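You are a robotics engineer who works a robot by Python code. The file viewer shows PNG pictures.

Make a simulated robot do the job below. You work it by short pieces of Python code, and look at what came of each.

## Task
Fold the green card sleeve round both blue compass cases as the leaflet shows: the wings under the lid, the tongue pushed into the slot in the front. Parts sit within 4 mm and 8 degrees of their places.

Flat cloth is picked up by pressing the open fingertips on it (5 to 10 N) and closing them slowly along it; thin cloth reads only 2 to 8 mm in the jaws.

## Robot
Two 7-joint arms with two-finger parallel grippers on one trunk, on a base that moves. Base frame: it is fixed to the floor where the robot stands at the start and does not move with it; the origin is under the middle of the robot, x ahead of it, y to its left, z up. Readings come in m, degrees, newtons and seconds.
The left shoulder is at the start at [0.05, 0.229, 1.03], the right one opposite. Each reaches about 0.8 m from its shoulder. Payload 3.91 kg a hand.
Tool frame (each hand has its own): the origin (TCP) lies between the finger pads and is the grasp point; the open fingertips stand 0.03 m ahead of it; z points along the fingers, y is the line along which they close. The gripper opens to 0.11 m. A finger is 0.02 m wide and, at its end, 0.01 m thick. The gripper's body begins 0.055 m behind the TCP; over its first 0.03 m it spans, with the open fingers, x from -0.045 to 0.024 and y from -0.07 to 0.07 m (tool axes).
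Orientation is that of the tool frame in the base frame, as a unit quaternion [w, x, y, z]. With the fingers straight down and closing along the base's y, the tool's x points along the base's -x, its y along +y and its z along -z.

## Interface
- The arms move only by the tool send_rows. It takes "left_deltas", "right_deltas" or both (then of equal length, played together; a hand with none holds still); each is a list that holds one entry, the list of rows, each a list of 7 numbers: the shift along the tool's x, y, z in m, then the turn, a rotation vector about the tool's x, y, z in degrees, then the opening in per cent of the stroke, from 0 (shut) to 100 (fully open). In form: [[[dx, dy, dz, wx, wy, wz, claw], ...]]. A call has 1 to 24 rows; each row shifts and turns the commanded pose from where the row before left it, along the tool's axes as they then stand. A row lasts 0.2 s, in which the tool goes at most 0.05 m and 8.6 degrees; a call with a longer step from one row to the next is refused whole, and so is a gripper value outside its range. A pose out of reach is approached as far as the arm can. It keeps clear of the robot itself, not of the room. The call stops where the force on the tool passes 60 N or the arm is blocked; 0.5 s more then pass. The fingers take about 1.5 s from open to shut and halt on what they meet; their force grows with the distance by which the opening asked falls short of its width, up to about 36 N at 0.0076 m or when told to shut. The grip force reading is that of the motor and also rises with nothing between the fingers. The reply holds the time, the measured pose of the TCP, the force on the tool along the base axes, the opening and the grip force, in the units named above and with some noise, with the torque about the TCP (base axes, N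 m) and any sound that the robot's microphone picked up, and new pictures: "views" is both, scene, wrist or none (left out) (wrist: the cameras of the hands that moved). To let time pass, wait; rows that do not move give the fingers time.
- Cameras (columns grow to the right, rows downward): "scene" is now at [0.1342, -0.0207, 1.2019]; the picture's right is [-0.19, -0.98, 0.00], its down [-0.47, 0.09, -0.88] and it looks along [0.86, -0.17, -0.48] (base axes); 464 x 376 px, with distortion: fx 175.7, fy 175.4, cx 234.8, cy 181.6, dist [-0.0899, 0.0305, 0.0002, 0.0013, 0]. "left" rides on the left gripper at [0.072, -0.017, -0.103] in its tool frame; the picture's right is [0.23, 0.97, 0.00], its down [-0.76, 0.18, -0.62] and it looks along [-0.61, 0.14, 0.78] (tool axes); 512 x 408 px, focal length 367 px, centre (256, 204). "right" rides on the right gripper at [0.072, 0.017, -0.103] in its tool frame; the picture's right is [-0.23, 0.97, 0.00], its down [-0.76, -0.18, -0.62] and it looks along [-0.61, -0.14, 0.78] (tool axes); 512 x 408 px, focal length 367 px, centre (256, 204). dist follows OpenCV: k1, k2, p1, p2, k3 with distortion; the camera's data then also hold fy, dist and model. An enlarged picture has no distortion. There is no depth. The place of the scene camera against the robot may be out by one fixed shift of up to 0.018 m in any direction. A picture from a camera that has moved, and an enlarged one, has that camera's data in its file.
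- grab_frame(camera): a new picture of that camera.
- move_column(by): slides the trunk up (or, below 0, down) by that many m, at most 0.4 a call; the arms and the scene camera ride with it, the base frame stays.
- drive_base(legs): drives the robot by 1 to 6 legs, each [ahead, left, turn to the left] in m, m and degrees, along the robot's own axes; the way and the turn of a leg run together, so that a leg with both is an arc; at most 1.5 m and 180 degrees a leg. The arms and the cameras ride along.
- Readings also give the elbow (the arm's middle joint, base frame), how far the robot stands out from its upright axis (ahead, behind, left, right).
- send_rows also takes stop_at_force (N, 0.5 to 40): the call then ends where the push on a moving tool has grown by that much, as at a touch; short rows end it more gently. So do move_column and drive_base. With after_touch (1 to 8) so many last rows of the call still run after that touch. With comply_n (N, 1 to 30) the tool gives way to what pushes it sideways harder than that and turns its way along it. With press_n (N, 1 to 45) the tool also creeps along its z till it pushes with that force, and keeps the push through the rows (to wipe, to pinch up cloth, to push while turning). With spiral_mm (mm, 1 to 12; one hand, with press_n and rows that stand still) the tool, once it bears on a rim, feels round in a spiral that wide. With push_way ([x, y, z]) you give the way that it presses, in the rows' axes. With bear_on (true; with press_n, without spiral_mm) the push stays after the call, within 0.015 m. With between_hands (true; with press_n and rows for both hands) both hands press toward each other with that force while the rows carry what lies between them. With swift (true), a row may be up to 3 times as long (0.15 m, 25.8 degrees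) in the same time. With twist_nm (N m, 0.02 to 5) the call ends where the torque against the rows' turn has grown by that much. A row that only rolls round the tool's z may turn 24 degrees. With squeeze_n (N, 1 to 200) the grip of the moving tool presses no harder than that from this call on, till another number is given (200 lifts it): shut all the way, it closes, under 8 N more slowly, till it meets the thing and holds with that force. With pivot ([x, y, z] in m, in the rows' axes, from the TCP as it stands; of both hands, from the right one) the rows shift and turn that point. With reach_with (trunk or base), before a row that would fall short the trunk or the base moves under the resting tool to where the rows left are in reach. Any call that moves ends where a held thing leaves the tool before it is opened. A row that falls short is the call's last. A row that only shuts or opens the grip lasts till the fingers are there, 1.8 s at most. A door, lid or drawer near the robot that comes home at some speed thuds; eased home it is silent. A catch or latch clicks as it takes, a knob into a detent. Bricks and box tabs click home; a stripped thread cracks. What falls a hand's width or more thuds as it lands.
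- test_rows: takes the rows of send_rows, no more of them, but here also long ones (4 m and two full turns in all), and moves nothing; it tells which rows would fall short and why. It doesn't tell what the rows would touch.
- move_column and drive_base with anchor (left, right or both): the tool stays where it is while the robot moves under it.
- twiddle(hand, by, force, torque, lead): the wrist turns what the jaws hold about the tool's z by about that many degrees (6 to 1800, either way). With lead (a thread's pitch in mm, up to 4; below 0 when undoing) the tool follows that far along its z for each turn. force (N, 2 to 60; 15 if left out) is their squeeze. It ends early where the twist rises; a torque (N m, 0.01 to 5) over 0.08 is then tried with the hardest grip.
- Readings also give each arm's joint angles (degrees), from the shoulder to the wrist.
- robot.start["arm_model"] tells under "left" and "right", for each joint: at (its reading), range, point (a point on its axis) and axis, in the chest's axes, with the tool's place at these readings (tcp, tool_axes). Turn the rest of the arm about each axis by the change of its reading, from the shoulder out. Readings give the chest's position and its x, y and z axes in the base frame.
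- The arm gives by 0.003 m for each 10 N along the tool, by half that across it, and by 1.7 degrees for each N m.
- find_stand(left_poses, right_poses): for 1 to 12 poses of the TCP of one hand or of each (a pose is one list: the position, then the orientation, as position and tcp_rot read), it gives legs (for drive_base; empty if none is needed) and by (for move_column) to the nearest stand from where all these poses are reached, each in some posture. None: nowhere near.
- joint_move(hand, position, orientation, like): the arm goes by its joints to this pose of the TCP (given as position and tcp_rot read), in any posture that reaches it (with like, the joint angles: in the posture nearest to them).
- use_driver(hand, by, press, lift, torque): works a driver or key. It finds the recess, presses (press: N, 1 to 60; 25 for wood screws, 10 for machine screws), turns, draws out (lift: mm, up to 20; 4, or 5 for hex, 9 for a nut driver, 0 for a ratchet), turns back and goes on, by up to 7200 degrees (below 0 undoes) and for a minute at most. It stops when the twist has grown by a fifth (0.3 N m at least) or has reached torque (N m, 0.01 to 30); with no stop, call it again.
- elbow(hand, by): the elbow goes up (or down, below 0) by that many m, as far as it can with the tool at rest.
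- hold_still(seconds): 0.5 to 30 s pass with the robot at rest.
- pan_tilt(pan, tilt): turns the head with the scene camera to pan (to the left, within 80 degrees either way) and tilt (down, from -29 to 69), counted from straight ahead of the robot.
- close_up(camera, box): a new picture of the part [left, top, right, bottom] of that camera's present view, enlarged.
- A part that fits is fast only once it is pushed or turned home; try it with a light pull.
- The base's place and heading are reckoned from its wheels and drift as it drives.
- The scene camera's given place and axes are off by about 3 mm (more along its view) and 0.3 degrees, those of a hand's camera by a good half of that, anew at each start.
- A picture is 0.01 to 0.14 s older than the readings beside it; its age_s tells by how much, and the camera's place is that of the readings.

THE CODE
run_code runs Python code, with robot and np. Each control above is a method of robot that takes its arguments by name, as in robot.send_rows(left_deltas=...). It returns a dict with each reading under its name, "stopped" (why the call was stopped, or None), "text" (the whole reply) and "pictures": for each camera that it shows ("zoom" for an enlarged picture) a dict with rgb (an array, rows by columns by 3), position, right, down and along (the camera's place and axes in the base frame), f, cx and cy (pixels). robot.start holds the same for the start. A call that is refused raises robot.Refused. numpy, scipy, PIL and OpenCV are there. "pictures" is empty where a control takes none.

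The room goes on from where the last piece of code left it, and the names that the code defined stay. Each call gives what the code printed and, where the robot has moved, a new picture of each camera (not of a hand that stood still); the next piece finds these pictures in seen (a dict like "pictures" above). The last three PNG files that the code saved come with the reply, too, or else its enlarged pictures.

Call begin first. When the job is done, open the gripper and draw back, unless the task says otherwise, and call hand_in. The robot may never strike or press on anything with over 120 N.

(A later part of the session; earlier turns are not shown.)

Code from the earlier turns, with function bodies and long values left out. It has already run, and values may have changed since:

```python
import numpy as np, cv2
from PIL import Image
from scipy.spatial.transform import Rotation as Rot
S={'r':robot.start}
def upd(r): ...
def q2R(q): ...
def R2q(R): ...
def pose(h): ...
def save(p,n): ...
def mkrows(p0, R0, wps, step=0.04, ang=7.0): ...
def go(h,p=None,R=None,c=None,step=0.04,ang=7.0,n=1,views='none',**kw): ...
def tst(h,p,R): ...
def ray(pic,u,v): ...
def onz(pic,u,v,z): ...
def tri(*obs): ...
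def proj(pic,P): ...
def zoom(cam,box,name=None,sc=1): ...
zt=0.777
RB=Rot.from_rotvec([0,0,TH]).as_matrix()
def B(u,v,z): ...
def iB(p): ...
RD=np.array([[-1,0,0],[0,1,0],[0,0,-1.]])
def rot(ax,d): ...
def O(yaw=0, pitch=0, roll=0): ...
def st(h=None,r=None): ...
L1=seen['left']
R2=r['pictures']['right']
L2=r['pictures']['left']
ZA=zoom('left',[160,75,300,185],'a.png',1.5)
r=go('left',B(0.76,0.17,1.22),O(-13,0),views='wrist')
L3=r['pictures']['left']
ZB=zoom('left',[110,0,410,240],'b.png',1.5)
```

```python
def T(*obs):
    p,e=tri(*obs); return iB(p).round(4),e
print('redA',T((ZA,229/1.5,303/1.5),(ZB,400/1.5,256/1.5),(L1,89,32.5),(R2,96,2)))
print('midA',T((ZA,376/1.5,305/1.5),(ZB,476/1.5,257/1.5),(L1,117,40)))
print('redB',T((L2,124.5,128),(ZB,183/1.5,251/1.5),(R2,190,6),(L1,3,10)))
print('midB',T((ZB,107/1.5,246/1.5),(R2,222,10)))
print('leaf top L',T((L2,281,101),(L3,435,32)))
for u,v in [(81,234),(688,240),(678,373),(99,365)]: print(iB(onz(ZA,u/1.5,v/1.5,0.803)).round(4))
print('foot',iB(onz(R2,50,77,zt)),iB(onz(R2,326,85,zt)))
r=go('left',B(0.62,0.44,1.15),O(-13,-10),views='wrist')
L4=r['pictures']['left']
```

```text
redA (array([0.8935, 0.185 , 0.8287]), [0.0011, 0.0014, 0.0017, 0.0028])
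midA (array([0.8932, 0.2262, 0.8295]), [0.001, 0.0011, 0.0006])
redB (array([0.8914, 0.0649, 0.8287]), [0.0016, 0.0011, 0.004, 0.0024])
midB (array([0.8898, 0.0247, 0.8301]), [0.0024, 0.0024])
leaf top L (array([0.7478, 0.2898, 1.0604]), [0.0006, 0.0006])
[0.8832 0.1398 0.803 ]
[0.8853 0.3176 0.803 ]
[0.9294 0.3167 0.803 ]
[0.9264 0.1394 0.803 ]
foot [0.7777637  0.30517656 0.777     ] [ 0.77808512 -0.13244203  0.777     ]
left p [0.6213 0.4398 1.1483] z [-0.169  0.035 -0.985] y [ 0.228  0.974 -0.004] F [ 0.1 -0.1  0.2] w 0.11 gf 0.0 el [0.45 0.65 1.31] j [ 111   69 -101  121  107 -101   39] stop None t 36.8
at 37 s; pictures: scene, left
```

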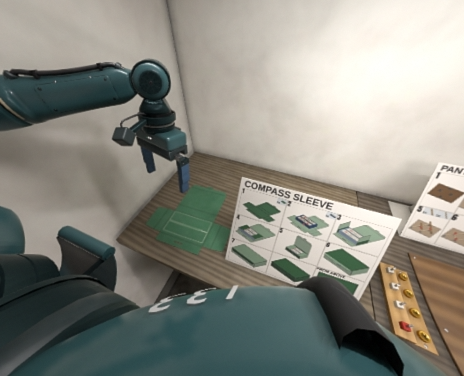

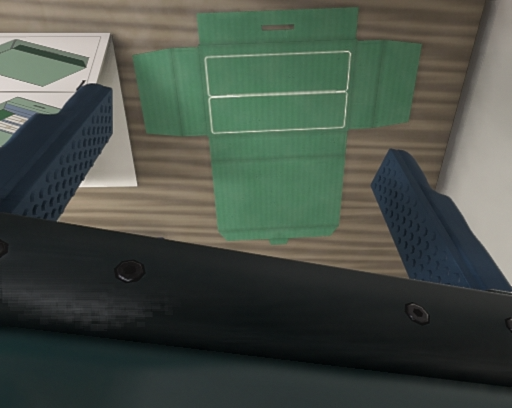

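```python
Z1=zoom('left',[120,0,440,255],'a.png',2)
r=go('left',B(0.68,0.38,1.13),O(0,-15),views='wrist')
L5=r['pictures']['left']
```

```text
left p [0.6795 0.3803 1.1321] z [-0.26   0.002 -0.966] y [-0.005  1.     0.003] F [ 0.5 -0.7 -1. ] w 0.11 gf 0.0 el [0.53 0.61 1.32] j [ 105   52 -102  105  111  -98   53] stop None t 38.0
at 38 s; pictures: scene, left, a.png
```

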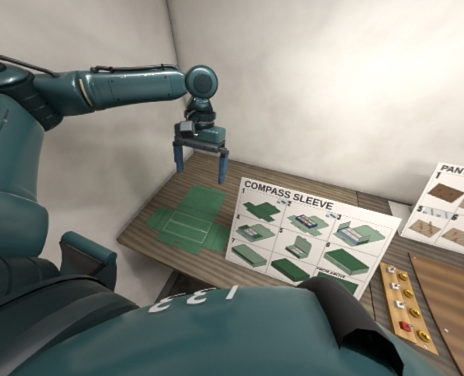

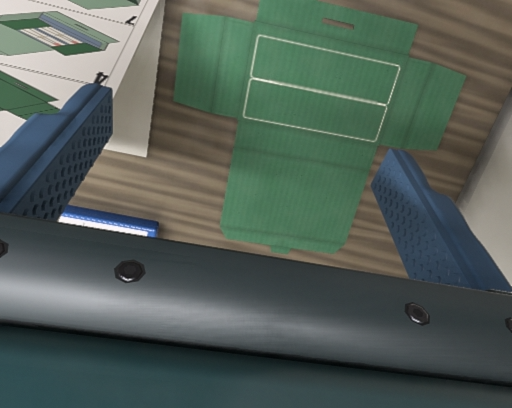

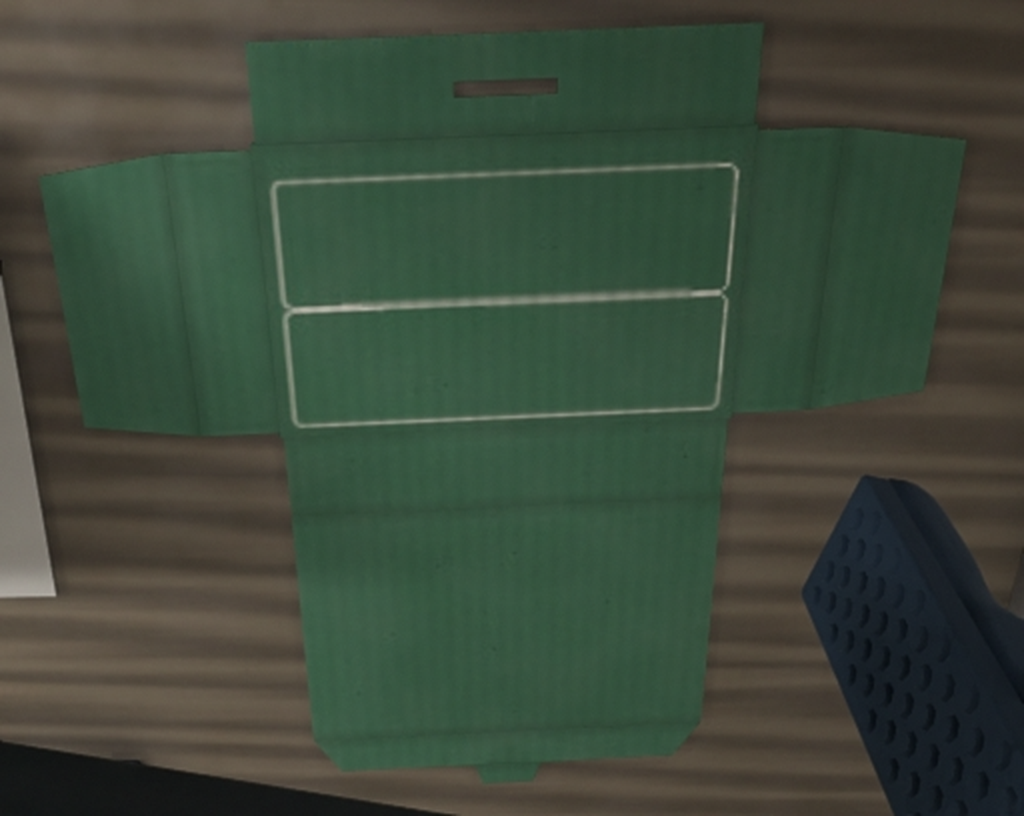

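```python
Z2=zoom('left',[160,0,480,255],'a.png',2)
Z3=zoom('scene',[135,180,245,270],'b.png',2)
```

```text
at 38 s; pictures: a.png, b.png
```

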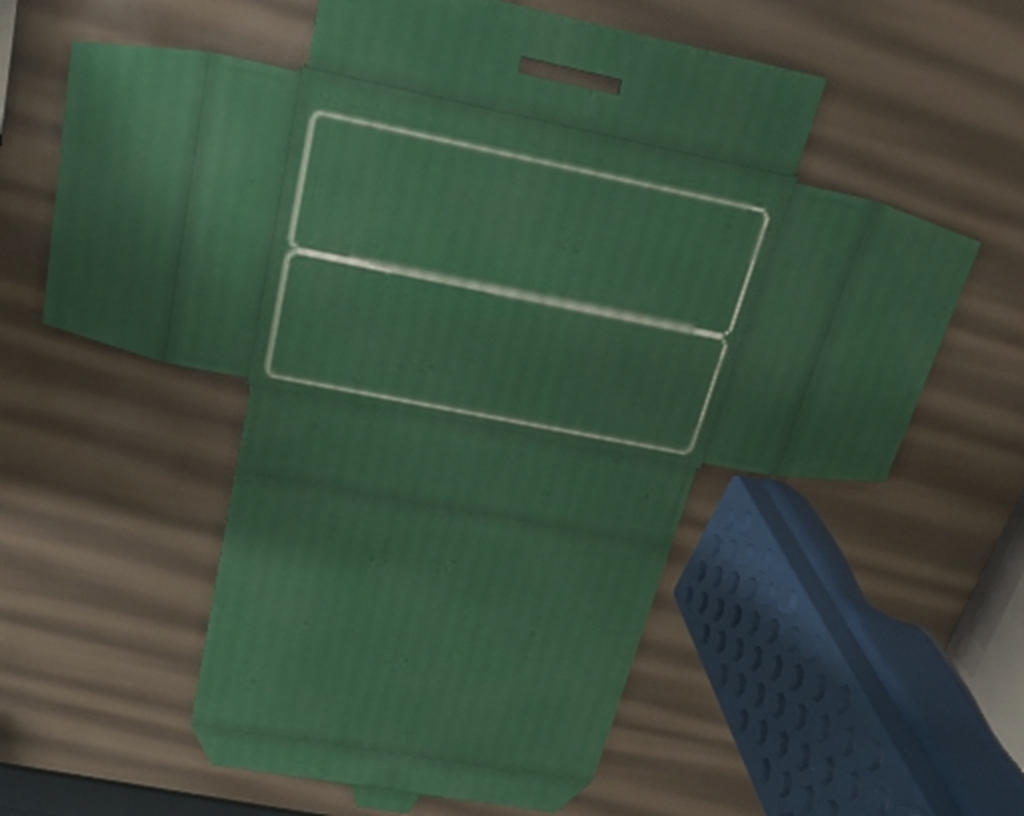

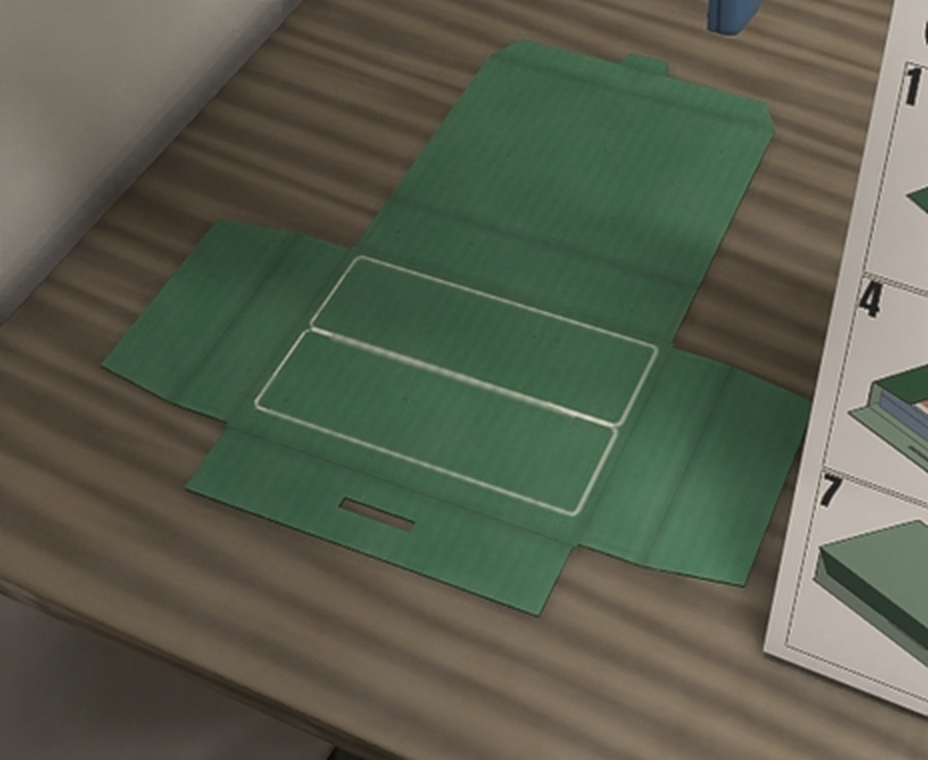

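```python
pts={
'frontL':((764,23),(826,77),(186,488)),
'frontR':((246,42),None,(541,614)),
'slotL_f':((558,78),(622,79),(343,497)),
'slotR_f':((453,82),(520,57),(415,521)),
'slotL_b':((558,93),(619,95),(338,507)),
'slotR_b':((454,98),(518,73),(410,531)),
'floorFL':((757,128),(797,180),(228,423)),
'floorFR':((251,149),(302,69),(578,546)),
'floorBL':((729,413),(700,464),(357,246)),
'floorBR':((283,433),(250,378),(674,347)),
'sideL_f':((846,128),(874,202),(174,402)),
'wingL_f':((966,140),(981,242),(103,364)),
'wingL_b':((925,388),(888,479),(217,220)),
'sideR_f':((163,154),(211,52),(645,566)),
'sideR_b':((199,436),(165,360),(727,362)),
'wingR_f':((40,176),(72,42),(745,585)),
'wingR_b':((85,428),(43,321),None),
'lidL':((700,724),(592,783),(490,58)),
'lidR':((313,739),(192,722),(775,131)),
'lipL':((673,755),(559,810),(523,40)),
'lipR':((340,770),(213,765),(767,102)),
'tongL':((531,780),(408,812),(630,54)),
'tongR':((485,782),(361,807),(666,63)),
'midL':((724,292),(724,336),(311,329)),
'midR':((288,310),(293,249),(618,427)),
}
for k,v in pts.items():
    ob=[(P,a[0]/2,a[1]/2) for P,a in zip((Z1,Z2,Z3),v) if a]
    o2=[o for o in ob if o[0] is not Z3]
    print(k,T(*ob), T(*o2) if len(o2)==2 else '', iB(onz(Z1,v[0][0]/2,v[0][1]/2,0.80)).round(4))
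```

```text
frontL (array([0.5718, 0.5612, 0.8119]), [0.0048, 0.0011, 0.0055]) (array([0.5687, 0.5696, 0.7947]), [0.0006, 0.0006]) [0.5691 0.5685 0.8   ]
frontR (array([0.5789, 0.3848, 0.8039]), [0.0057, 0.0057])  [0.5742 0.3875 0.8   ]
slotL_f (array([0.5894, 0.4901, 0.817 ]), [0.0062, 0.0013, 0.0072]) (array([0.586 , 0.4974, 0.794 ]), [0.0005, 0.0005]) [0.586  0.4969 0.8   ]
slotR_f (array([0.5909, 0.4543, 0.816 ]), [0.0064, 0.0013, 0.0075]) (array([0.5873, 0.4598, 0.7921]), [0.0002, 0.0002]) [0.5871 0.4595 0.8   ]
slotL_b (array([0.5924, 0.4949, 0.8019]), [0.0026, 0.001, 0.0035]) (array([0.591 , 0.4977, 0.7945]), [0.0002, 0.0002]) [0.5908 0.4971 0.8   ]
slotR_b (array([0.5939, 0.458 , 0.8019]), [0.0026, 0.001, 0.0035]) (array([0.5924, 0.4601, 0.7941]), [0.0002, 0.0002]) [0.5922 0.4599 0.8   ]
floorFL (array([0.6048, 0.5635, 0.8124]), [0.0045, 0.001, 0.0055]) (array([0.6029, 0.5712, 0.7969]), [0.0001, 0.0001]) [0.6028 0.5704 0.8   ]
floorFR (array([0.6108, 0.3841, 0.8052]), [0.004, 0.0019, 0.0058]) (array([0.6087, 0.3856, 0.7943]), [0.0004, 0.0004]) [0.6085 0.3865 0.8   ]
floorBL (array([0.7103, 0.5663, 0.8107]), [0.0055, 0.0016, 0.0071]) (array([0.7116, 0.5749, 0.7939]), [0.0004, 0.0004]) [0.7093 0.5727 0.8   ]
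floorBR (array([0.7178, 0.3884, 0.8014]), [0.0042, 0.0023, 0.0064]) (array([0.7177, 0.3899, 0.7906]), [0.0003, 0.0003]) [0.7148 0.391  0.8   ]
sideL_f (array([0.6052, 0.5951, 0.8115]), [0.005, 0.0008, 0.0056]) (array([0.6033, 0.6059, 0.7919]), [0.0004, 0.0004]) [0.603  0.6033 0.8   ]
wingL_f (array([0.6089, 0.6376, 0.8157]), [0.0048, 0.0005, 0.0053]) (array([0.6075, 0.65  , 0.7967]), [0.0002, 0.0002]) [0.6073 0.6487 0.8   ]
wingL_b (array([0.6993, 0.6426, 0.813 ]), [0.0045, 0.0009, 0.0053]) (array([0.7009, 0.6533, 0.7971]), [0.0001, 0.0001]) [0.7001 0.652  0.8   ]
sideR_f (array([0.6128, 0.3527, 0.8047]), [0.0043, 0.002, 0.0062]) (array([0.6105, 0.3535, 0.7935]), [0.0001, 0.0001]) [0.6099 0.3547 0.8   ]
sideR_b (array([0.7154, 0.3566, 0.8106]), [0.0038, 0.0013, 0.005]) (array([0.7165, 0.3566, 0.797 ]), [0.0, 0.0]) [0.7155 0.3571 0.8   ]
wingR_f (array([0.6201, 0.3077, 0.8049]), [0.0047, 0.0015, 0.006]) (array([0.6182, 0.3061, 0.7879]), [0.0002, 0.0002]) [0.617  0.3096 0.8   ]
wingR_b (array([0.7128, 0.3102, 0.7946]), [0.0005, 0.0005]) (array([0.7128, 0.3102, 0.7946]), [0.0005, 0.0005]) [0.7115 0.312  0.8   ]
lidL (array([0.8625, 0.5763, 0.798 ]), [0.0022, 0.0021, 0.0042]) (array([0.8609, 0.5775, 0.7974]), [0.0001, 0.0001]) [0.8592 0.5767 0.8   ]
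lidR (array([0.8664, 0.394 , 0.7992]), [0.0031, 0.0021, 0.0052]) (array([0.8662, 0.395 , 0.7947]), [0.0004, 0.0004]) [0.8624 0.3953 0.8   ]
lipL (array([0.8781, 0.5638, 0.8013]), [0.0028, 0.0031, 0.0059]) (array([0.8749, 0.565 , 0.8021]), [0.0, 0.0]) [0.8763 0.5655 0.8   ]
lipR (array([0.8845, 0.4064, 0.7998]), [0.0035, 0.002, 0.0052]) (array([0.8838, 0.4074, 0.7964]), [0.0011, 0.0011]) [0.8802 0.4071 0.8   ]
tongL (array([0.8915, 0.4973, 0.8005]), [0.0027, 0.0019, 0.0046]) (array([0.891 , 0.4987, 0.7973]), [0.0004, 0.0004]) [0.8887 0.4981 0.8   ]
tongR (array([0.8946, 0.4758, 0.7973]), [0.0029, 0.0023, 0.0049]) (array([0.892 , 0.4768, 0.7973]), [0.0009, 0.0009]) [0.8892 0.476  0.8   ]
midL (array([0.6622, 0.5593, 0.8089]), [0.0045, 0.0013, 0.0056]) (array([0.6621, 0.5666, 0.7937]), [0.0003, 0.0003]) [0.661  0.5651 0.8   ]
midR (array([0.6683, 0.3938, 0.8046]), [0.0043, 0.0019, 0.0062]) (array([0.6674, 0.3955, 0.7926]), [0.0001, 0.0001]) [0.6658 0.3962 0.8   ]
at 38 s; pictures: none, as the robot has not moved
```

```python
AM=robot.start['arm_model']
def chest():
    r=S['r'];return np.array(r['chest position']),np.array(r['chest axes'])
def fk(h,q,cp=None,cR=None):
    m=AM[h];R=np.eye(3);t=np.zeros(3);P=[];A=[]
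    for i in range(7):
        a=np.array(m['axis'][i]);a=a/np.linalg.norm(a);p=np.array(m['point'][i])
        P.append(R@p+t);A.append(R@a)
        Ri=Rot.from_rotvec(a*np.radians(q[i]-m['at'][i])).as_matrix()
        t=R@(p-Ri@p)+t;R=R@Ri
    tcp=R@np.array(m['tcp'])+t;Rt=R@np.array(m['tool_axes']).T
    if cp is None:
        cp,ca=chest()
        hd=np.radians(S['r']['robot x, y, heading'][2]); cR=rot('z',np.degrees(hd))
    return cR@tcp+cp,cR@Rt,np.array(P)@cR.T+cp,np.array(A)@cR.T
for h in ['left','right']:
    p,R,P,A=fk(h,S['r'][h+'_joint angles'])
    print(p,S['r'][h+'_position'],P[3],S['r'][h+'_elbow']); print((R.T@pose(h)[1]).round(3))
    print(iB(P).round(3))
print(iB(chest()[0]))
r=go('left',B(0.70,0.33,1.22),O(0,0))
r=go('right',B(0.52,-0.22,1.15),O(-10,0))
r=go('right',B(0.47,-0.25,1.08),O(80,0),views='wrist') if False else None
tst('right',B(0.47,-0.25,1.08),O(-270,0))
```

```text
[0.76530499 0.1411979  1.13113225] [0.7663, 0.1384, 1.1321] [0.69380574 0.40089477 1.32066499] [0.6934, 0.4012, 1.3235]
[[ 1.    -0.003 -0.001]
 [ 0.003  1.    -0.   ]
 [ 0.001  0.     1.   ]]
[[0.329 0.306 1.27 ]
 [0.328 0.371 1.27 ]
 [0.382 0.445 1.285]
 [0.525 0.605 1.321]
 [0.601 0.542 1.321]
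 [0.727 0.382 1.315]
 [0.713 0.382 1.261]]
[ 0.61374659 -0.37006846  1.28092573] [0.6113, -0.3716, 1.282] [ 0.3495286  -0.47669277  1.37460873] [0.3502, -0.4756, 1.3765]
[[ 1.    -0.005  0.001]
 [ 0.005  1.    -0.   ]
 [-0.001  0.     1.   ]]
[[ 0.333 -0.023  1.27 ]
 [ 0.334 -0.087  1.27 ]
 [ 0.375 -0.165  1.299]
 [ 0.486 -0.337  1.375]
 [ 0.562 -0.287  1.41 ]
 [ 0.7   -0.15   1.471]
 [ 0.701 -0.15   1.416]]
[0.28076062 0.1410937  1.2696    ]
left p [0.6987 0.3319 1.2187] z [ 0.006 -0.001 -1.   ] y [ 0.     1.    -0.001] F [ 0.2 -0.3 -0.1] w 0.11 gf 0.0 el [0.53 0.58 1.37] j [116  46 -96 107 110 -97  61] stop None t 39.2
right p [ 0.5183 -0.2195  1.1474] z [ 0.006 -0.002 -1.   ] y [ 0.167  0.986 -0.   ] F [-0.6  0.3  0. ] w 0.1101 gf 0.1 el [ 0.3  -0.4   1.24] j [ 123  103 -101  142  -78  109 -128] stop None t 41.3
right hand would fall short: row 7, 8, 9, 10, 11, 12, 13, 14, 15 (row 7: joint 4, 6, 7 at its end (1 is at the shoulder); short by 0.006 m and 6.0 degrees; the last pose is in reach with the trunk moved by -0.1 m; with reach_with the robot looks for a place from which the rows are in reach)
at 41 s; pictures: scene, right, left
```

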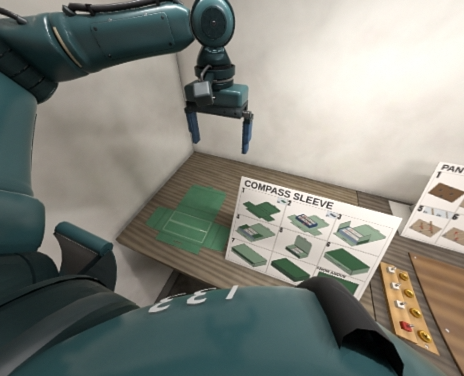

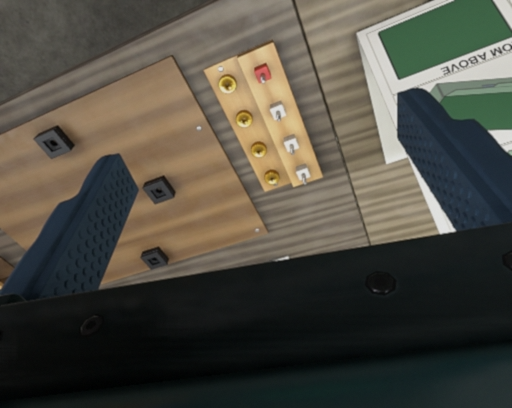

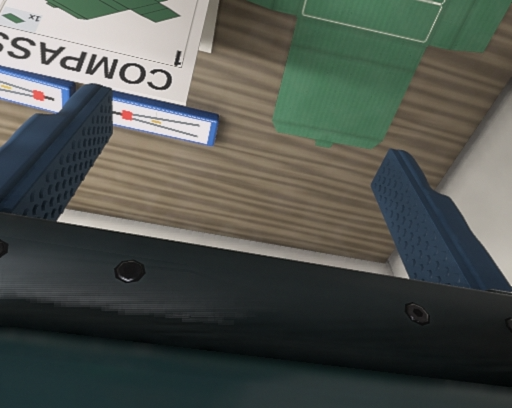

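```python
r=go('right',B(0.56,-0.22,1.15),O(-130,0))
r=go('right',B(0.52,-0.22,1.12),O(-255,0),views='wrist')
RG=r['pictures']['right']
```

```text
right p [ 0.5603 -0.2221  1.1497] z [-0.01  0.   -1.  ] y [ 0.766 -0.643 -0.008] F [-0.2 -0.5 -0.7] w 0.1101 gf 0.0 el [ 0.33 -0.4   1.26] j [110  95 -93 134 -79 104  -9] stop None t 45.9
right p [ 0.5204 -0.2202  1.1193] z [ 0.006 -0.001 -1.   ] y [-0.967 -0.257 -0.006] F [ 0.3 -0.1 -0.7] w 0.1101 gf 0.0 el [ 0.28 -0.4   1.25] j [104 104 -90 143 -82 100 115] stop None t 50.0
at 50 s; pictures: scene, right
```

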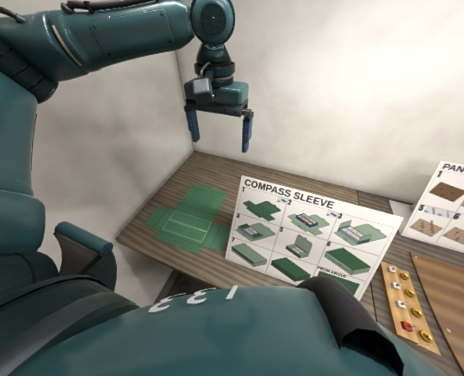

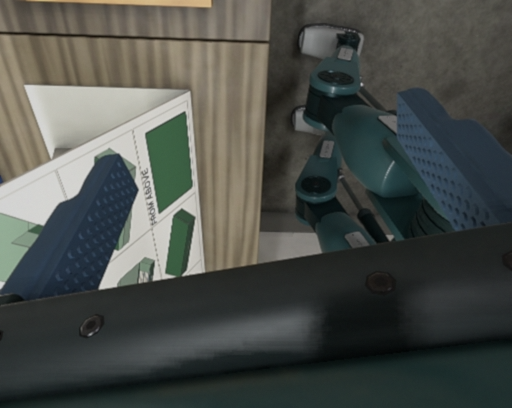

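```python
zt=0.795
print(iB(onz(RG,269,41,zt)),iB(onz(RG,260,260,zt)),iB(onz(RG,191,92,zt)),iB(onz(RG,25,87,zt)), iB(RG['position']))
print('wall',[iB(onz(L4,u,v,zt)).round(3) for u,v in [(486,0),(437,185)]],[iB(onz(L1,u,v,zt)).round(3) for u,v in [(450,0),(351,201)]])
print('leaf',[iB(onz(L4,u,v,zt)).round(3) for u,v in [(110,34),(137,186)]])
from scipy.optimize import least_squares
def standf(u,v,hd,z): return B(u,v,z), RB@rot('z',hd)
def ikall(h,p,R,stand=None,q0=None,n=None):
    cp,cR=stand if stand else (None,None)
    lo,hi=np.array(AM[h]['range']).T
    out=[]
    q=np.array(q0 if q0 is not None else S['r'][h+'_joint angles'],float)
    q[2]=np.clip(q[2],-146,146)
    def sol(q,j3):
        def f(x):
            qq=np.r_[x[:2],j3,x[2:]]
            pp,RR,P,A=fk(h,qq,cp,cR)
            return np.r_[(pp-p)*1000,np.degrees(Rot.from_matrix(RR@R.T).as_rotvec())*3]
        x0=np.r_[q[:2],q[3:]];l=np.r_[lo[:2],lo[3:]];u=np.r_[hi[:2],hi[3:]]
        s=least_squares(f,np.clip(x0,l+1,u-1),bounds=(l,u),max_nfev=25)
        return np.r_[s.x[:2],j3,s.x[2:]],np.linalg.norm(s.fun)
    qs,_=sol(q,-100)
    for seq in ([-100,-115,-130,-145],[-85,-70,-55,-40,-25]):
        qq=qs
        for j3 in seq:
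            q2,e=sol(qq,j3)
            if e<3: qq=q2; out.append((j3,q2,fk(h,q2,cp,cR)[2]))
    out.sort(key=lambda t:t[0]); return out
def leafd(P):
    # min distance of arm centre line to leaflet plane patch
    Pb=iB(P);pts=np.concatenate([np.linspace(Pb[a],Pb[b],25) for a,b in [(1,3),(3,4),(4,5),(5,6)]])
    a=np.array([0.612,0.795]);b=np.array([0.748,1.062]);d=b-a
    t=np.clip(((pts[:,[0,2]]-a)@d)/(d@d),0,1);c=a+t[:,None]*d
    dv=pts[:,1]-np.clip(pts[:,1],-0.135,0.292)
    return np.sqrt(((pts[:,[0,2]]-c)**2).sum(1)+dv**2).min()
def show(h,p,R,stand=None,q0=None):
    for j3,q,P in ikall(h,p,R,stand,q0): print('   ',q.round().astype(int),'el',iB(P[3]).round(3),'leaf',round(leafd(P),3))
import time;t=time.time()
stn=standf(0.35,0.0,0,1.27)
for nm,p,R in [('A',B(0.893,0.226,0.83),O(90)),('B',B(0.89,0.025,0.83),O(-90)),('put',B(0.69,0.48,0.83),O(-90))]:
    print(nm);show('left',p,R,stn)
print(time.time()-t)
```

```text
[ 0.5084855 -0.1841017  0.795    ] [0.50481465 0.16541641 0.795     ] [ 0.59875884 -0.1233553   0.795     ] [ 0.79616643 -0.12265757  0.795     ] [ 0.52355977 -0.2937495   1.2224    ]
wall [array([0.562, 0.715, 0.795]), array([0.796, 0.714, 0.795])] [array([0.725, 0.708, 0.795]), array([1.124, 0.715, 0.795])]
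leaf [array([0.595, 0.286, 0.795]), array([0.788, 0.286, 0.795])]
A
    [  86   17 -145   58  125  -43  117] el [0.698 0.309 1.233] leaf 0.086
    [  81   22 -130   58  108  -49  122] el [0.687 0.332 1.211] leaf 0.074
    [  75   26 -115   58   95  -56  124] el [0.674 0.348 1.186] leaf 0.059
    [  68   28 -100   58   83  -63  124] el [0.661 0.356 1.16 ] leaf 0.043
    [ 61  28 -85  58  72 -69 122] el [0.648 0.358 1.133] leaf 0.027
    [ 54  27 -70  58  61 -75 119] el [0.634 0.352 1.107] leaf 0.014
    [ 47  24 -55  58  50 -81 115] el [0.621 0.339 1.081] leaf 0.006
    [ 42  19 -40  58  38 -86 110] el [0.609 0.317 1.058] leaf 0.001
    [ 37  13 -25  58  24 -90 104] el [0.6   0.288 1.039] leaf 0.001
B
    [  80  -10 -145   40  130  -50  -50] el [0.696 0.166 1.202] leaf 0.076
    [  76   -6 -130   40  112  -55  -47] el [0.695 0.184 1.185] leaf 0.068
    [  72   -3 -115   40   96  -61  -45] el [0.691 0.197 1.165] leaf 0.056
    [  67   -1 -100   40   81  -66  -45] el [0.683 0.204 1.144] leaf 0.039
    [ 61  -1 -85  40  67 -72 -47] el [0.672 0.205 1.122] leaf 0.021
    [ 56  -2 -70  40  53 -76 -50] el [0.66  0.2   1.102] leaf 0.004
    [ 51  -4 -55  40  38 -80 -54] el [0.647 0.189 1.085] leaf 0.001
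    [ 47  -8 -40  40  23 -83 -59] el [0.633 0.172 1.073] leaf 0.001
    [ 44 -13 -25  40   9 -85 -64] el [0.621 0.152 1.066] leaf 0.003
put
    [  92   71 -145   91   91  -37  -71] el [0.511 0.519 1.258] leaf 0.188
    [  82   75 -130   91   86  -42  -72] el [0.494 0.524 1.243] leaf 0.188
    [  70   77 -115   91   83  -46  -72] el [0.481 0.526 1.231] leaf 0.188
    [  58   77 -100   91   81  -49  -73] el [0.471 0.527 1.221] leaf 0.188
    [ 45  78 -85  91  78 -51 -73] el [0.462 0.527 1.21 ] leaf 0.188
    [ 33  77 -70  91  76 -54 -74] el [0.453 0.527 1.199] leaf 0.188
    [ 21  75 -55  91  73 -57 -75] el [0.444 0.525 1.186] leaf 0.188
    [  9  73 -40  91  70 -61 -77] el [0.432 0.521 1.169] leaf 0.188
    [  0  68 -25  91  65 -67 -79] el [0.418 0.512 1.144] leaf 0.188
0.9828131198883057
at 50 s; pictures: none, as the robot has not moved
```

```python
for (u,v) in [(0.35,-0.1),(0.37,-0.1),(0.37,-0.05),(0.37,0.0),(0.37,0.08)]:
  stn=standf(u,v,0,1.275)
  for nm,p,y in [('A',B(0.893,0.226,0.835),90),('B',B(0.89,0.025,0.835),-90)]:
    for pit in [0,-10]:
        R=RB@rot('y',-pit)@rot('z',y)@RD
        o=ikall('left',p,R,stn)
        print(u,v,nm,pit,[(j3,round(leafd(P),3)) for j3,q,P in o[:3]])
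```

```text
0.35 -0.1 A 0 [(-145, np.float64(0.081)), (-130, np.float64(0.07)), (-115, np.float64(0.057))]
0.35 -0.1 A -10 [(-145, np.float64(0.084)), (-130, np.float64(0.075)), (-115, np.float64(0.063))]
0.35 -0.1 B 0 [(-145, np.float64(0.09)), (-130, np.float64(0.08)), (-115, np.float64(0.065))]
0.35 -0.1 B -10 [(-145, np.float64(0.09)), (-130, np.float64(0.08)), (-115, np.float64(0.067))]
0.37 -0.1 A 0 [(-145, np.float64(0.088)), (-130, np.float64(0.076)), (-115, np.float64(0.062))]
0.37 -0.1 A -10 [(-145, np.float64(0.097)), (-130, np.float64(0.085)), (-115, np.float64(0.071))]
0.37 -0.1 B 0 [(-145, np.float64(0.1)), (-130, np.float64(0.089)), (-115, np.float64(0.073))]
0.37 -0.1 B -10 [(-145, np.float64(0.106)), (-130, np.float64(0.095)), (-115, np.float64(0.079))]
0.37 -0.05 A 0 [(-145, np.float64(0.093)), (-130, np.float64(0.08)), (-115, np.float64(0.065))]
0.37 -0.05 A -10 [(-145, np.float64(0.102)), (-130, np.float64(0.09)), (-115, np.float64(0.074))]
0.37 -0.05 B 0 [(-145, np.float64(0.098)), (-130, np.float64(0.089)), (-115, np.float64(0.073))]
0.37 -0.05 B -10 [(-145, np.float64(0.1)), (-130, np.float64(0.09)), (-115, np.float64(0.076))]
0.37 0.0 A 0 [(-145, np.float64(0.097)), (-130, np.float64(0.085)), (-115, np.float64(0.07))]
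0.37 0.0 A -10 [(-145, np.float64(0.106)), (-130, np.float64(0.093)), (-115, np.float64(0.077))]
0.37 0.0 B 0 [(-145, np.float64(0.093)), (-130, np.float64(0.085)), (-115, np.float64(0.071))]
0.37 0.0 B -10 [(-145, np.float64(0.087)), (-130, np.float64(0.079)), (-115, np.float64(0.068))]
0.37 0.08 A 0 [(-145, np.float64(0.101)), (-130, np.float64(0.09)), (-115, np.float64(0.078))]
0.37 0.08 A -10 [(-145, np.float64(0.107)), (-130, np.float64(0.096)), (-115, np.float64(0.084))]
0.37 0.08 B 0 [(-145, np.float64(0.067)), (-130, np.float64(0.062)), (-115, np.float64(0.053))]
0.37 0.08 B -10 []
at 50 s; pictures: none, as the robot has not moved
```

```python
r=go('right',B(0.52,-0.22,1.18),O(-130,0))
r=upd(robot.drive_base(legs=[[0.0,-0.18,0]]))
print(r['stopped'],r['robot x, y, heading'],iB(r['chest position']))
r=upd(robot.drive_base(legs=[[0.08,0,0]]))
print(r['stopped'],r['robot x, y, heading'],iB(r['chest position']))
st()
r=upd(robot.pan_tilt(pan=25,tilt=40))
```

```text
right p [ 0.5206 -0.2185  1.1806] z [-0.002 -0.001 -1.   ] y [ 0.767 -0.641 -0.001] F [ 0.3 -0.1  0.6] w 0.1101 gf 0.1 el [ 0.31 -0.4   1.26] j [108  99 -79 138 -69 111  -7] stop None t 54.0
None [0.2579, -0.1319, -18.2] [ 0.28321393 -0.03711674  1.2621    ]
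stopped in leg 1: the robot was blocked (the scanner: something stands in the base's way); the commanded pose is now the measured one [0.3056, -0.1424, -18.6] [ 0.33710338 -0.037281    1.263     ]
left p [0.7549 0.1543 1.2182] z [ 0.004  0.001 -1.   ] y [-0.002  1.     0.001] F [-0.6 -0.6  0.1] w 0.11 gf 0.1 el [0.59 0.4  1.36] j [116  46 -96 106 111 -97  60] stop stopped in leg 1: the robot was blocked (the scanner: something stands in the base's way); the commanded pose is now the measured one t 60.1
right p [ 0.5787 -0.3967  1.1818] z [-0.002 -0.001 -1.   ] y [ 0.766 -0.643 -0.001] F [ 0.5  0.5 -1. ] w 0.1101 gf 0.0 el [ 0.37 -0.58  1.26] j [108  99 -79 138 -69 111  -6] stop stopped in leg 1: the robot was blocked (the scanner: something stands in the base's way); the commanded pose is now the measured one t 60.1
at 61 s; pictures: scene, right, left
```

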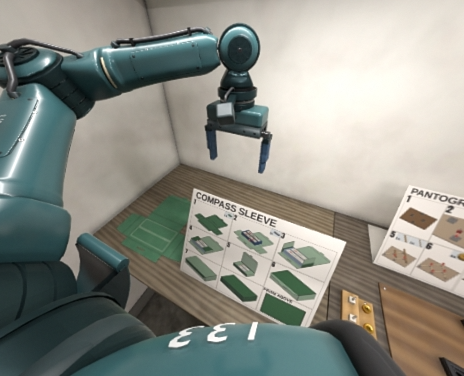

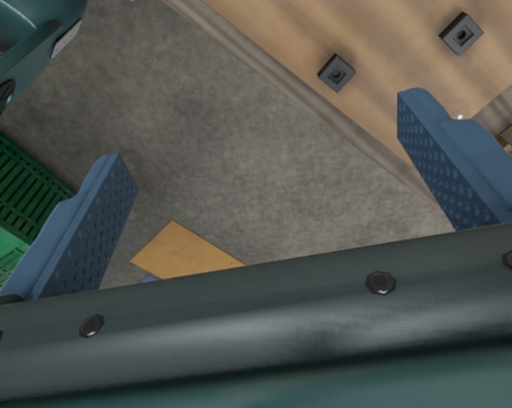

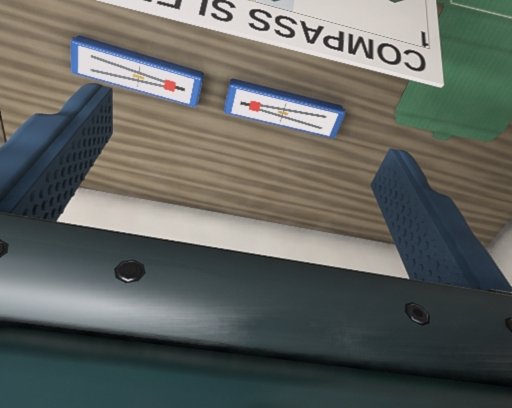

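```python
print(S['r']['trunk travel left (down, up)'])
L6=seen['left']
def red_centroids(pic):
    im=pic['rgb'].astype(int)
    m=((im[...,0]>150)&(im[...,0]-im[...,1]>70)&(im[...,0]-im[...,2]>70)).astype(np.uint8)
    n,lab,stt,c=cv2.connectedComponentsWithStats(m)
    return [(c[i],stt[i,4]) for i in range(1,n) if stt[i,4]>15]
for c,a in red_centroids(L6): print(c,a,iB(onz(L6,c[0],c[1],0.827)))
print(iB(onz(L6,443,85,1.0604)))
for z in [1.20,1.24,1.28]:
  stn=standf(0.337,-0.037,0.4,z)
  for nm,p,y in [('A',B(0.893,0.226,0.835),90),('B',B(0.89,0.025,0.835),-90)]:
    for pit in [0,-8]:
        R=RB@rot('y',-pit)@rot('z',y)@RD
        o=ikall('left',p,R,stn)
        print(z,nm,pit,[(j3,round(float(leafd(P)),3),int(q[3])) for j3,q,P in o[:3]])
```

```text
[-0.483, 0.02]
[169.31067961  85.04854369] 103 [0.89098961 0.06297144 0.827     ]
[254.24468085 105.62765957] 94 [0.89346046 0.18296487 0.827     ]
[0.74693475 0.2901377  1.0604    ]
1.2 A 0 [(-145, 0.075, 64), (-130, 0.061, 64), (-115, 0.045, 64)]
1.2 A -8 [(-145, 0.079, 53), (-130, 0.066, 53), (-115, 0.049, 53)]
1.2 B 0 [(-145, 0.078, 54), (-130, 0.068, 54), (-115, 0.052, 54)]
1.2 B -8 [(-145, 0.075, 41), (-130, 0.065, 41), (-115, 0.049, 41)]
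1.24 A 0 [(-145, 0.079, 58), (-130, 0.067, 58), (-115, 0.051, 58)]
1.24 A -8 [(-145, 0.082, 45), (-130, 0.07, 45), (-115, 0.056, 45)]
1.24 B 0 [(-145, 0.078, 48), (-130, 0.069, 48), (-115, 0.055, 48)]
1.24 B -8 [(-145, 0.071, 31), (-130, 0.063, 31), (-115, 0.052, 31)]
1.28 A 0 [(-145, 0.08, 50), (-130, 0.07, 50), (-115, 0.057, 50)]
1.28 A -8 [(-145, 0.08, 35), (-130, 0.072, 35), (-115, 0.061, 35)]
1.28 B 0 [(-145, 0.074, 38), (-130, 0.067, 38), (-115, 0.056, 38)]
1.28 B -8 [(-145, 0.048, 7), (-130, 0.046, 7), (-115, 0.043, 7)]
at 61 s; pictures: none, as the robot has not moved
```

```python
r=go('left',B(0.893,0.226,1.17),O(45),c=70)
r=go('left',B(0.893,0.226,1.10),O(90))
r=upd(robot.elbow(hand='left',by=0.12)); st('left')
def clr(h='left'):
    P=fk(h,S['r'][h+'_joint angles'])[2]; print('leaf clearance',round(leafd(P),3),'max v',iB(P)[:,1].max().round(3))
clr()
```

```text
left p [0.8925 0.2248 1.1706] z [-0.001  0.002 -1.   ] y [-0.71   0.704  0.002] F [-0.  -0.5 -1.2] w 0.0767 gf 0.0 el [0.63 0.37 1.34] j [ 108   38 -103   72  104  -92   78] stop None t 63.1
left p [0.893  0.2266 1.0993] z [-0.001 -0.004 -1.   ] y [-1.     0.001  0.001] F [0.2 0.4 0.3] w 0.0767 gf 0.0 el [0.63 0.37 1.32] j [ 102   39 -107   75  102  -84  123] stop None t 64.9
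left p [0.8945 0.2265 1.1006] z [-0.001 -0.004 -1.   ] y [-1.     0.005  0.001] F [-0.3 -0.  -0.3] w 0.0767 gf 0.1 el [0.63 0.33 1.4 ] j [ 120   28 -142   74  129  -67  114] stop None t 66.2
leaf clearance 0.226 max v 0.329
at 66 s; pictures: scene, left
```

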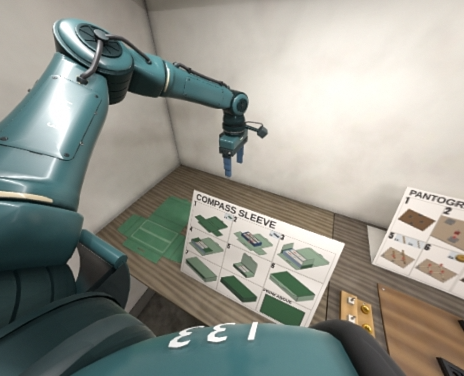

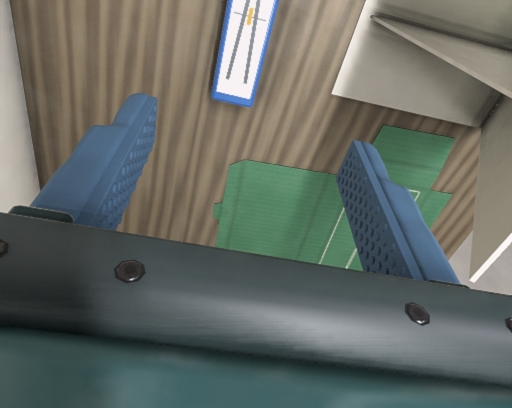

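```python
L7=seen['left']
r=go('left',B(0.893,0.226,1.02),O(90));clr()
r=go('left',B(0.893,0.226,0.95),O(90),views='wrist');clr()
L8=r['pictures']['left']
```

```text
left p [0.8928 0.2262 1.019 ] z [ 0.007 -0.    -1.   ] y [-1.    -0.003 -0.007] F [ 0.3 -0.2 -0.3] w 0.0767 gf 0.0 el [0.64 0.35 1.33] j [ 106   33 -130   74  113  -65  121] stop None t 67.2
leaf clearance 0.172 max v 0.35
left p [0.8929 0.2261 0.949 ] z [-0.007  0.007 -1.   ] y [-1.     0.005  0.007] F [-0.2  0.3  0.1] w 0.0767 gf 0.1 el [0.65 0.35 1.27] j [  92   32 -122   68  104  -63  121] stop None t 68.1
leaf clearance 0.143 max v 0.346
at 68 s; pictures: scene, left
```

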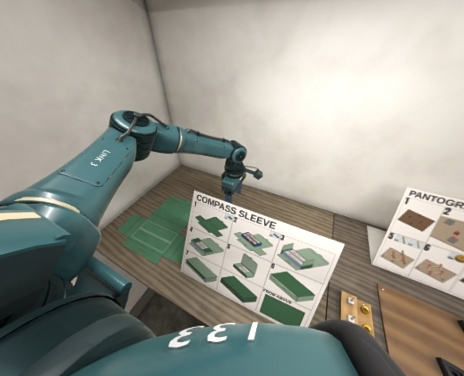

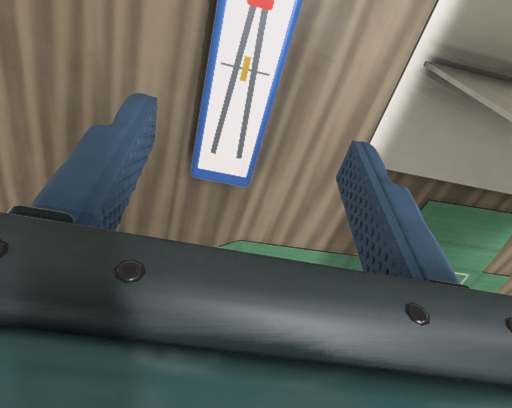

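```python
def ortho(pic,z,u0,u1,v0,v1,res=0.0004,grid=0.01,name=None):
    # top view: up=+u, left=+v
    us=np.arange(u1,u0,-res);vs=np.arange(v1,v0,-res)
    U,V=np.meshgrid(us,vs,indexing='ij')
    P=np.stack([U,V,np.full_like(U,z)],-1).reshape(-1,3)@RB.T
    px=proj(pic,P).reshape(len(us),len(vs),2).astype(np.float32)
    im=cv2.remap(pic['rgb'],px[...,0]-0.5,px[...,1]-0.5,cv2.INTER_CUBIC)
    im=im.copy()
    if grid:
        ov=im.copy()
        for u in np.arange(np.ceil(u0/grid)*grid,u1,grid):
            y=int(round((u1-u)/res));cv2.line(ov,(0,y),(im.shape[1],y),(255,255,0),1)
        for v in np.arange(np.ceil(v0/grid)*grid,v1,grid):
            x=int(round((v1-v)/res));cv2.line(ov,(x,0),(x,im.shape[0]),(255,255,0),1)
        im=cv2.addWeighted(im,0.75,ov,0.25,0)
        for u in np.arange(np.ceil(u0/grid/2)*grid*2,u1,grid*2):
            cv2.putText(im,'%.2f'%u,(0,int(round((u1-u)/res))+4),0,0.4,(255,255,255),1)
        for v in np.arange(np.ceil(v0/grid/2)*grid*2,v1,grid*2):
            cv2.putText(im,'%.2f'%v,(int(round((v1-v)/res))-14,12),0,0.4,(255,255,255),1)
    if name: Image.fromarray(im).save(name)
    return im
print('mid',T((L8,245.5,69),(L7,250.5,16),(L6,283.5,113),(ZA,376/1.5,305/1.5)))
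print('tip1',T((L8,213.5,152),(L7,229,78),(ZA,594/1.5,337/1.5)))
print('tip2',T((L8,238.5,157.5),(L7,246.5,82),(ZA,597/1.5,278/1.5)))
ortho(L8,0.828,0.85,0.94,0.13,0.33,0.0003,name='a.png')
ortho(L6,0.828,0.85,0.94,-0.08,0.33,0.0004,name='b.png')
r=upd(robot.elbow(hand='left',by=0.1)); st('left');clr()
```

```text
mid (array([0.897 , 0.2278, 0.8226]), [0.001, 0.001, 0.0005, 0.0015])
tip1 (array([0.9069, 0.2904, 0.8234]), [0.001, 0.0001, 0.0009])
tip2 (array([0.8884, 0.2909, 0.823 ]), [0.0013, 0.0003, 0.0011])
left p [0.8925 0.2249 0.949 ] z [-0.005  0.004 -1.   ] y [-1.     0.007  0.005] F [ 0.5 -0.3  0.6] w 0.0767 gf 0.0 el [0.67 0.31 1.32] j [ 103   24 -146   69  127  -51  114] stop None t 69.2
leaf clearance 0.147 max v 0.309
at 69 s; pictures: scene, a.png, b.png
```

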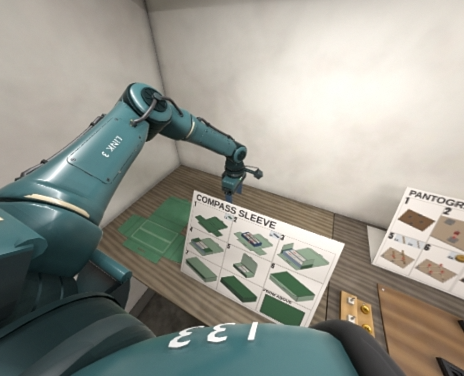

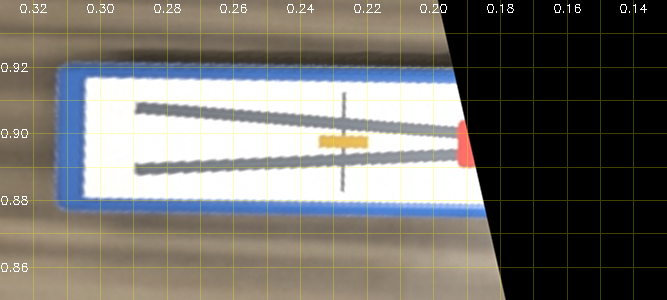

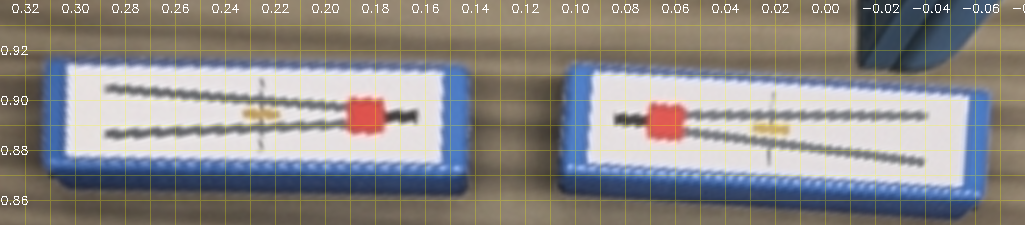

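```python
RA=O(89.2)
r=go('left',B(0.898,0.229,0.90),RA,stop_at_force=6);clr()
r=upd(robot.elbow(hand='left',by=0.06)); st('left');clr()
r=go('left',B(0.898,0.229,0.868),RA,stop_at_force=6,views='wrist');clr()
L9=r['pictures']['left']
ortho(L9,0.823,0.85,0.94,0.13,0.33,0.0003,name='a.png')
zoom('scene',[170,130,270,210],'b.png',1.5)
```

```text
left p [0.8981 0.2312 0.9009] z [-0.004 -0.005 -1.   ] y [-1.     0.014  0.003] F [-0.1  0.3  0.5] w 0.0767 gf 0.0 el [0.67 0.31 1.27] j [  93   24 -140   61  122  -51  113] stop None t 71.6
leaf clearance 0.12 max v 0.31
left p [0.8983 0.2309 0.9011] z [-0.004 -0.005 -1.   ] y [-1.     0.014  0.003] F [-0.5  0.2  0.4] w 0.0767 gf 0.1 el [0.68 0.3  1.28] j [  95   23 -144   62  126  -49  111] stop None t 72.5
leaf clearance 0.125 max v 0.302
left p [0.8978 0.2294 0.8672] z [ 0.006  0.001 -1.   ] y [-1.     0.014 -0.006] F [ 0.3  0.2 -0.3] w 0.0767 gf 0.1 el [0.68 0.3  1.25] j [  88   22 -140   57  122  -48  111] stop None t 74.3
leaf clearance 0.1 max v 0.299
at 74 s; pictures: scene, left, a.png, b.png
```

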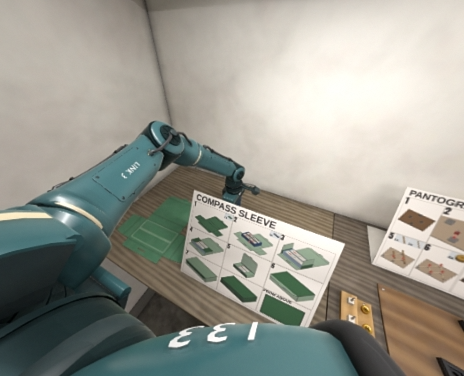

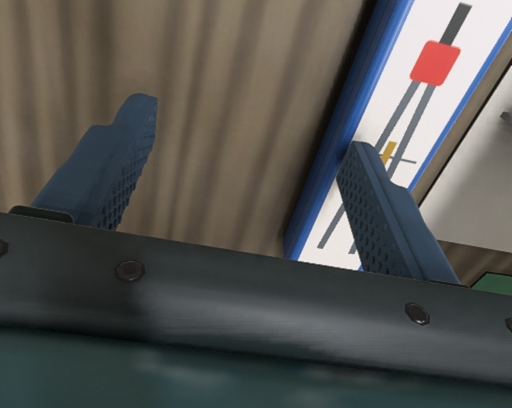

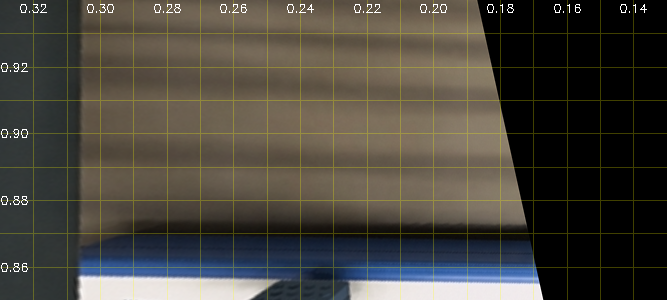

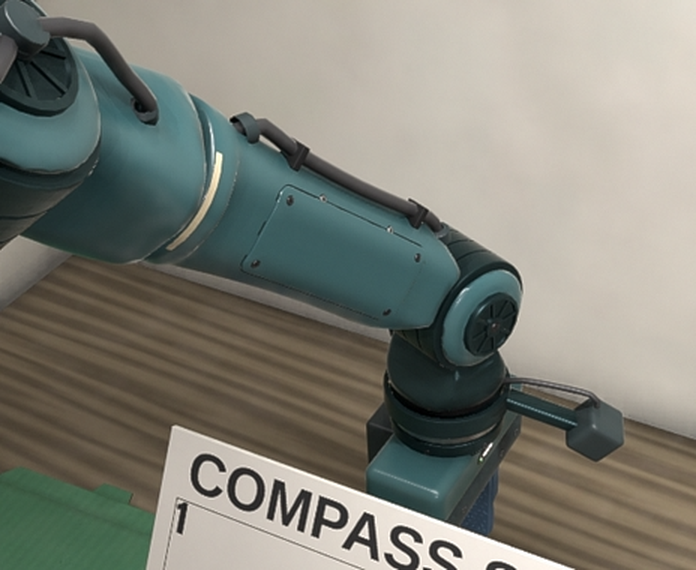

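```python
print(S['r']['text'])
print({k:v for k,v in L9.items() if k!='rgb'})
print('foot now',iB(onz(L9,511,65,zt)),iB(onz(L9,425,195,zt)))
print('foot before',iB(onz(L8,437,0,zt)),iB(onz(L8,372,142,zt)))
a=ortho(L9,0.823,0.76,0.94,0.13,0.40,0.0005)
b=ortho(L8,0.823,0.76,0.94,0.13,0.40,0.0005)
Image.fromarray(np.vstack([a,b])).save('a.png')
p=robot.grab_frame(camera='left')['pictures']['left']; save(p,'b.png')
```

```text
clock: 74.3
left_position: [0.9236, -0.0754, 0.8672]
left_tcp_rot: [0.002, -0.575, 0.818, -0.002]
left_wrist_force: [0.3, 0.1, -0.3]
left_torque: [0.02, 0.02, -0.01]
left_grip_width: 0.0767
left_gripper_force: 0.1
left_joint angles: [88.4, 22.2, -140.2, 56.7, 122.4, -48.4, 111.4]
left_elbow: [0.7377, 0.0653, 1.2484]
right_position: [0.4181, -0.5635, 1.1819]
right_tcp_rot: [0.0, 0.964, 0.267, -0.001]
right_wrist_force: [0.8, 0.6, -0.3]
right_torque: [0.01, -0.03, -0.01]
right_grip_width: 0.1101
right_gripper_force: 0.1
right_joint angles: [107.6, 99.6, -80.3, 139.0, -70.8, 109.9, -7.0]
right_elbow: [0.1562, -0.6613, 1.264]
left joints allow a turn about the tool's z of: [280.0, -60.0]
trunk travel left (down, up): [-0.49, 0.013]
robot x, y, heading: [0.3056, -0.1424, -18.6]
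stands out: [0.619, 0.295, 0.405, 0.601]
chest position: [0.3083, -0.1461, 1.2701]
chest axes: [[0.9488, -0.3158, 0.0], [0.3158, 0.9488, -0.0001], [0.0, 0.0001, 1.0]]
head pan, tilt: [25.0, 39.9]
stops so far: 1
{'position': array([ 0.9153, -0.1499,  0.9695]), 'right': array([-0.9933,  0.1154, -0.0057]), 'down': array([0.0867, 0.7774, 0.623 ]), 'along': array([ 0.0764,  0.6183, -0.7822]), 'f': 366.9, 'cx': 256.0, 'cy': 204.0, 'age_s': 0.021}
foot now [0.78738116 0.18551923 0.795     ] [0.7888805  0.26357688 0.795     ]
foot before [0.78830378 0.17028022 0.795     ] [0.78622252 0.27218324 0.795     ]
at 74 s; pictures: a.png, b.png
```

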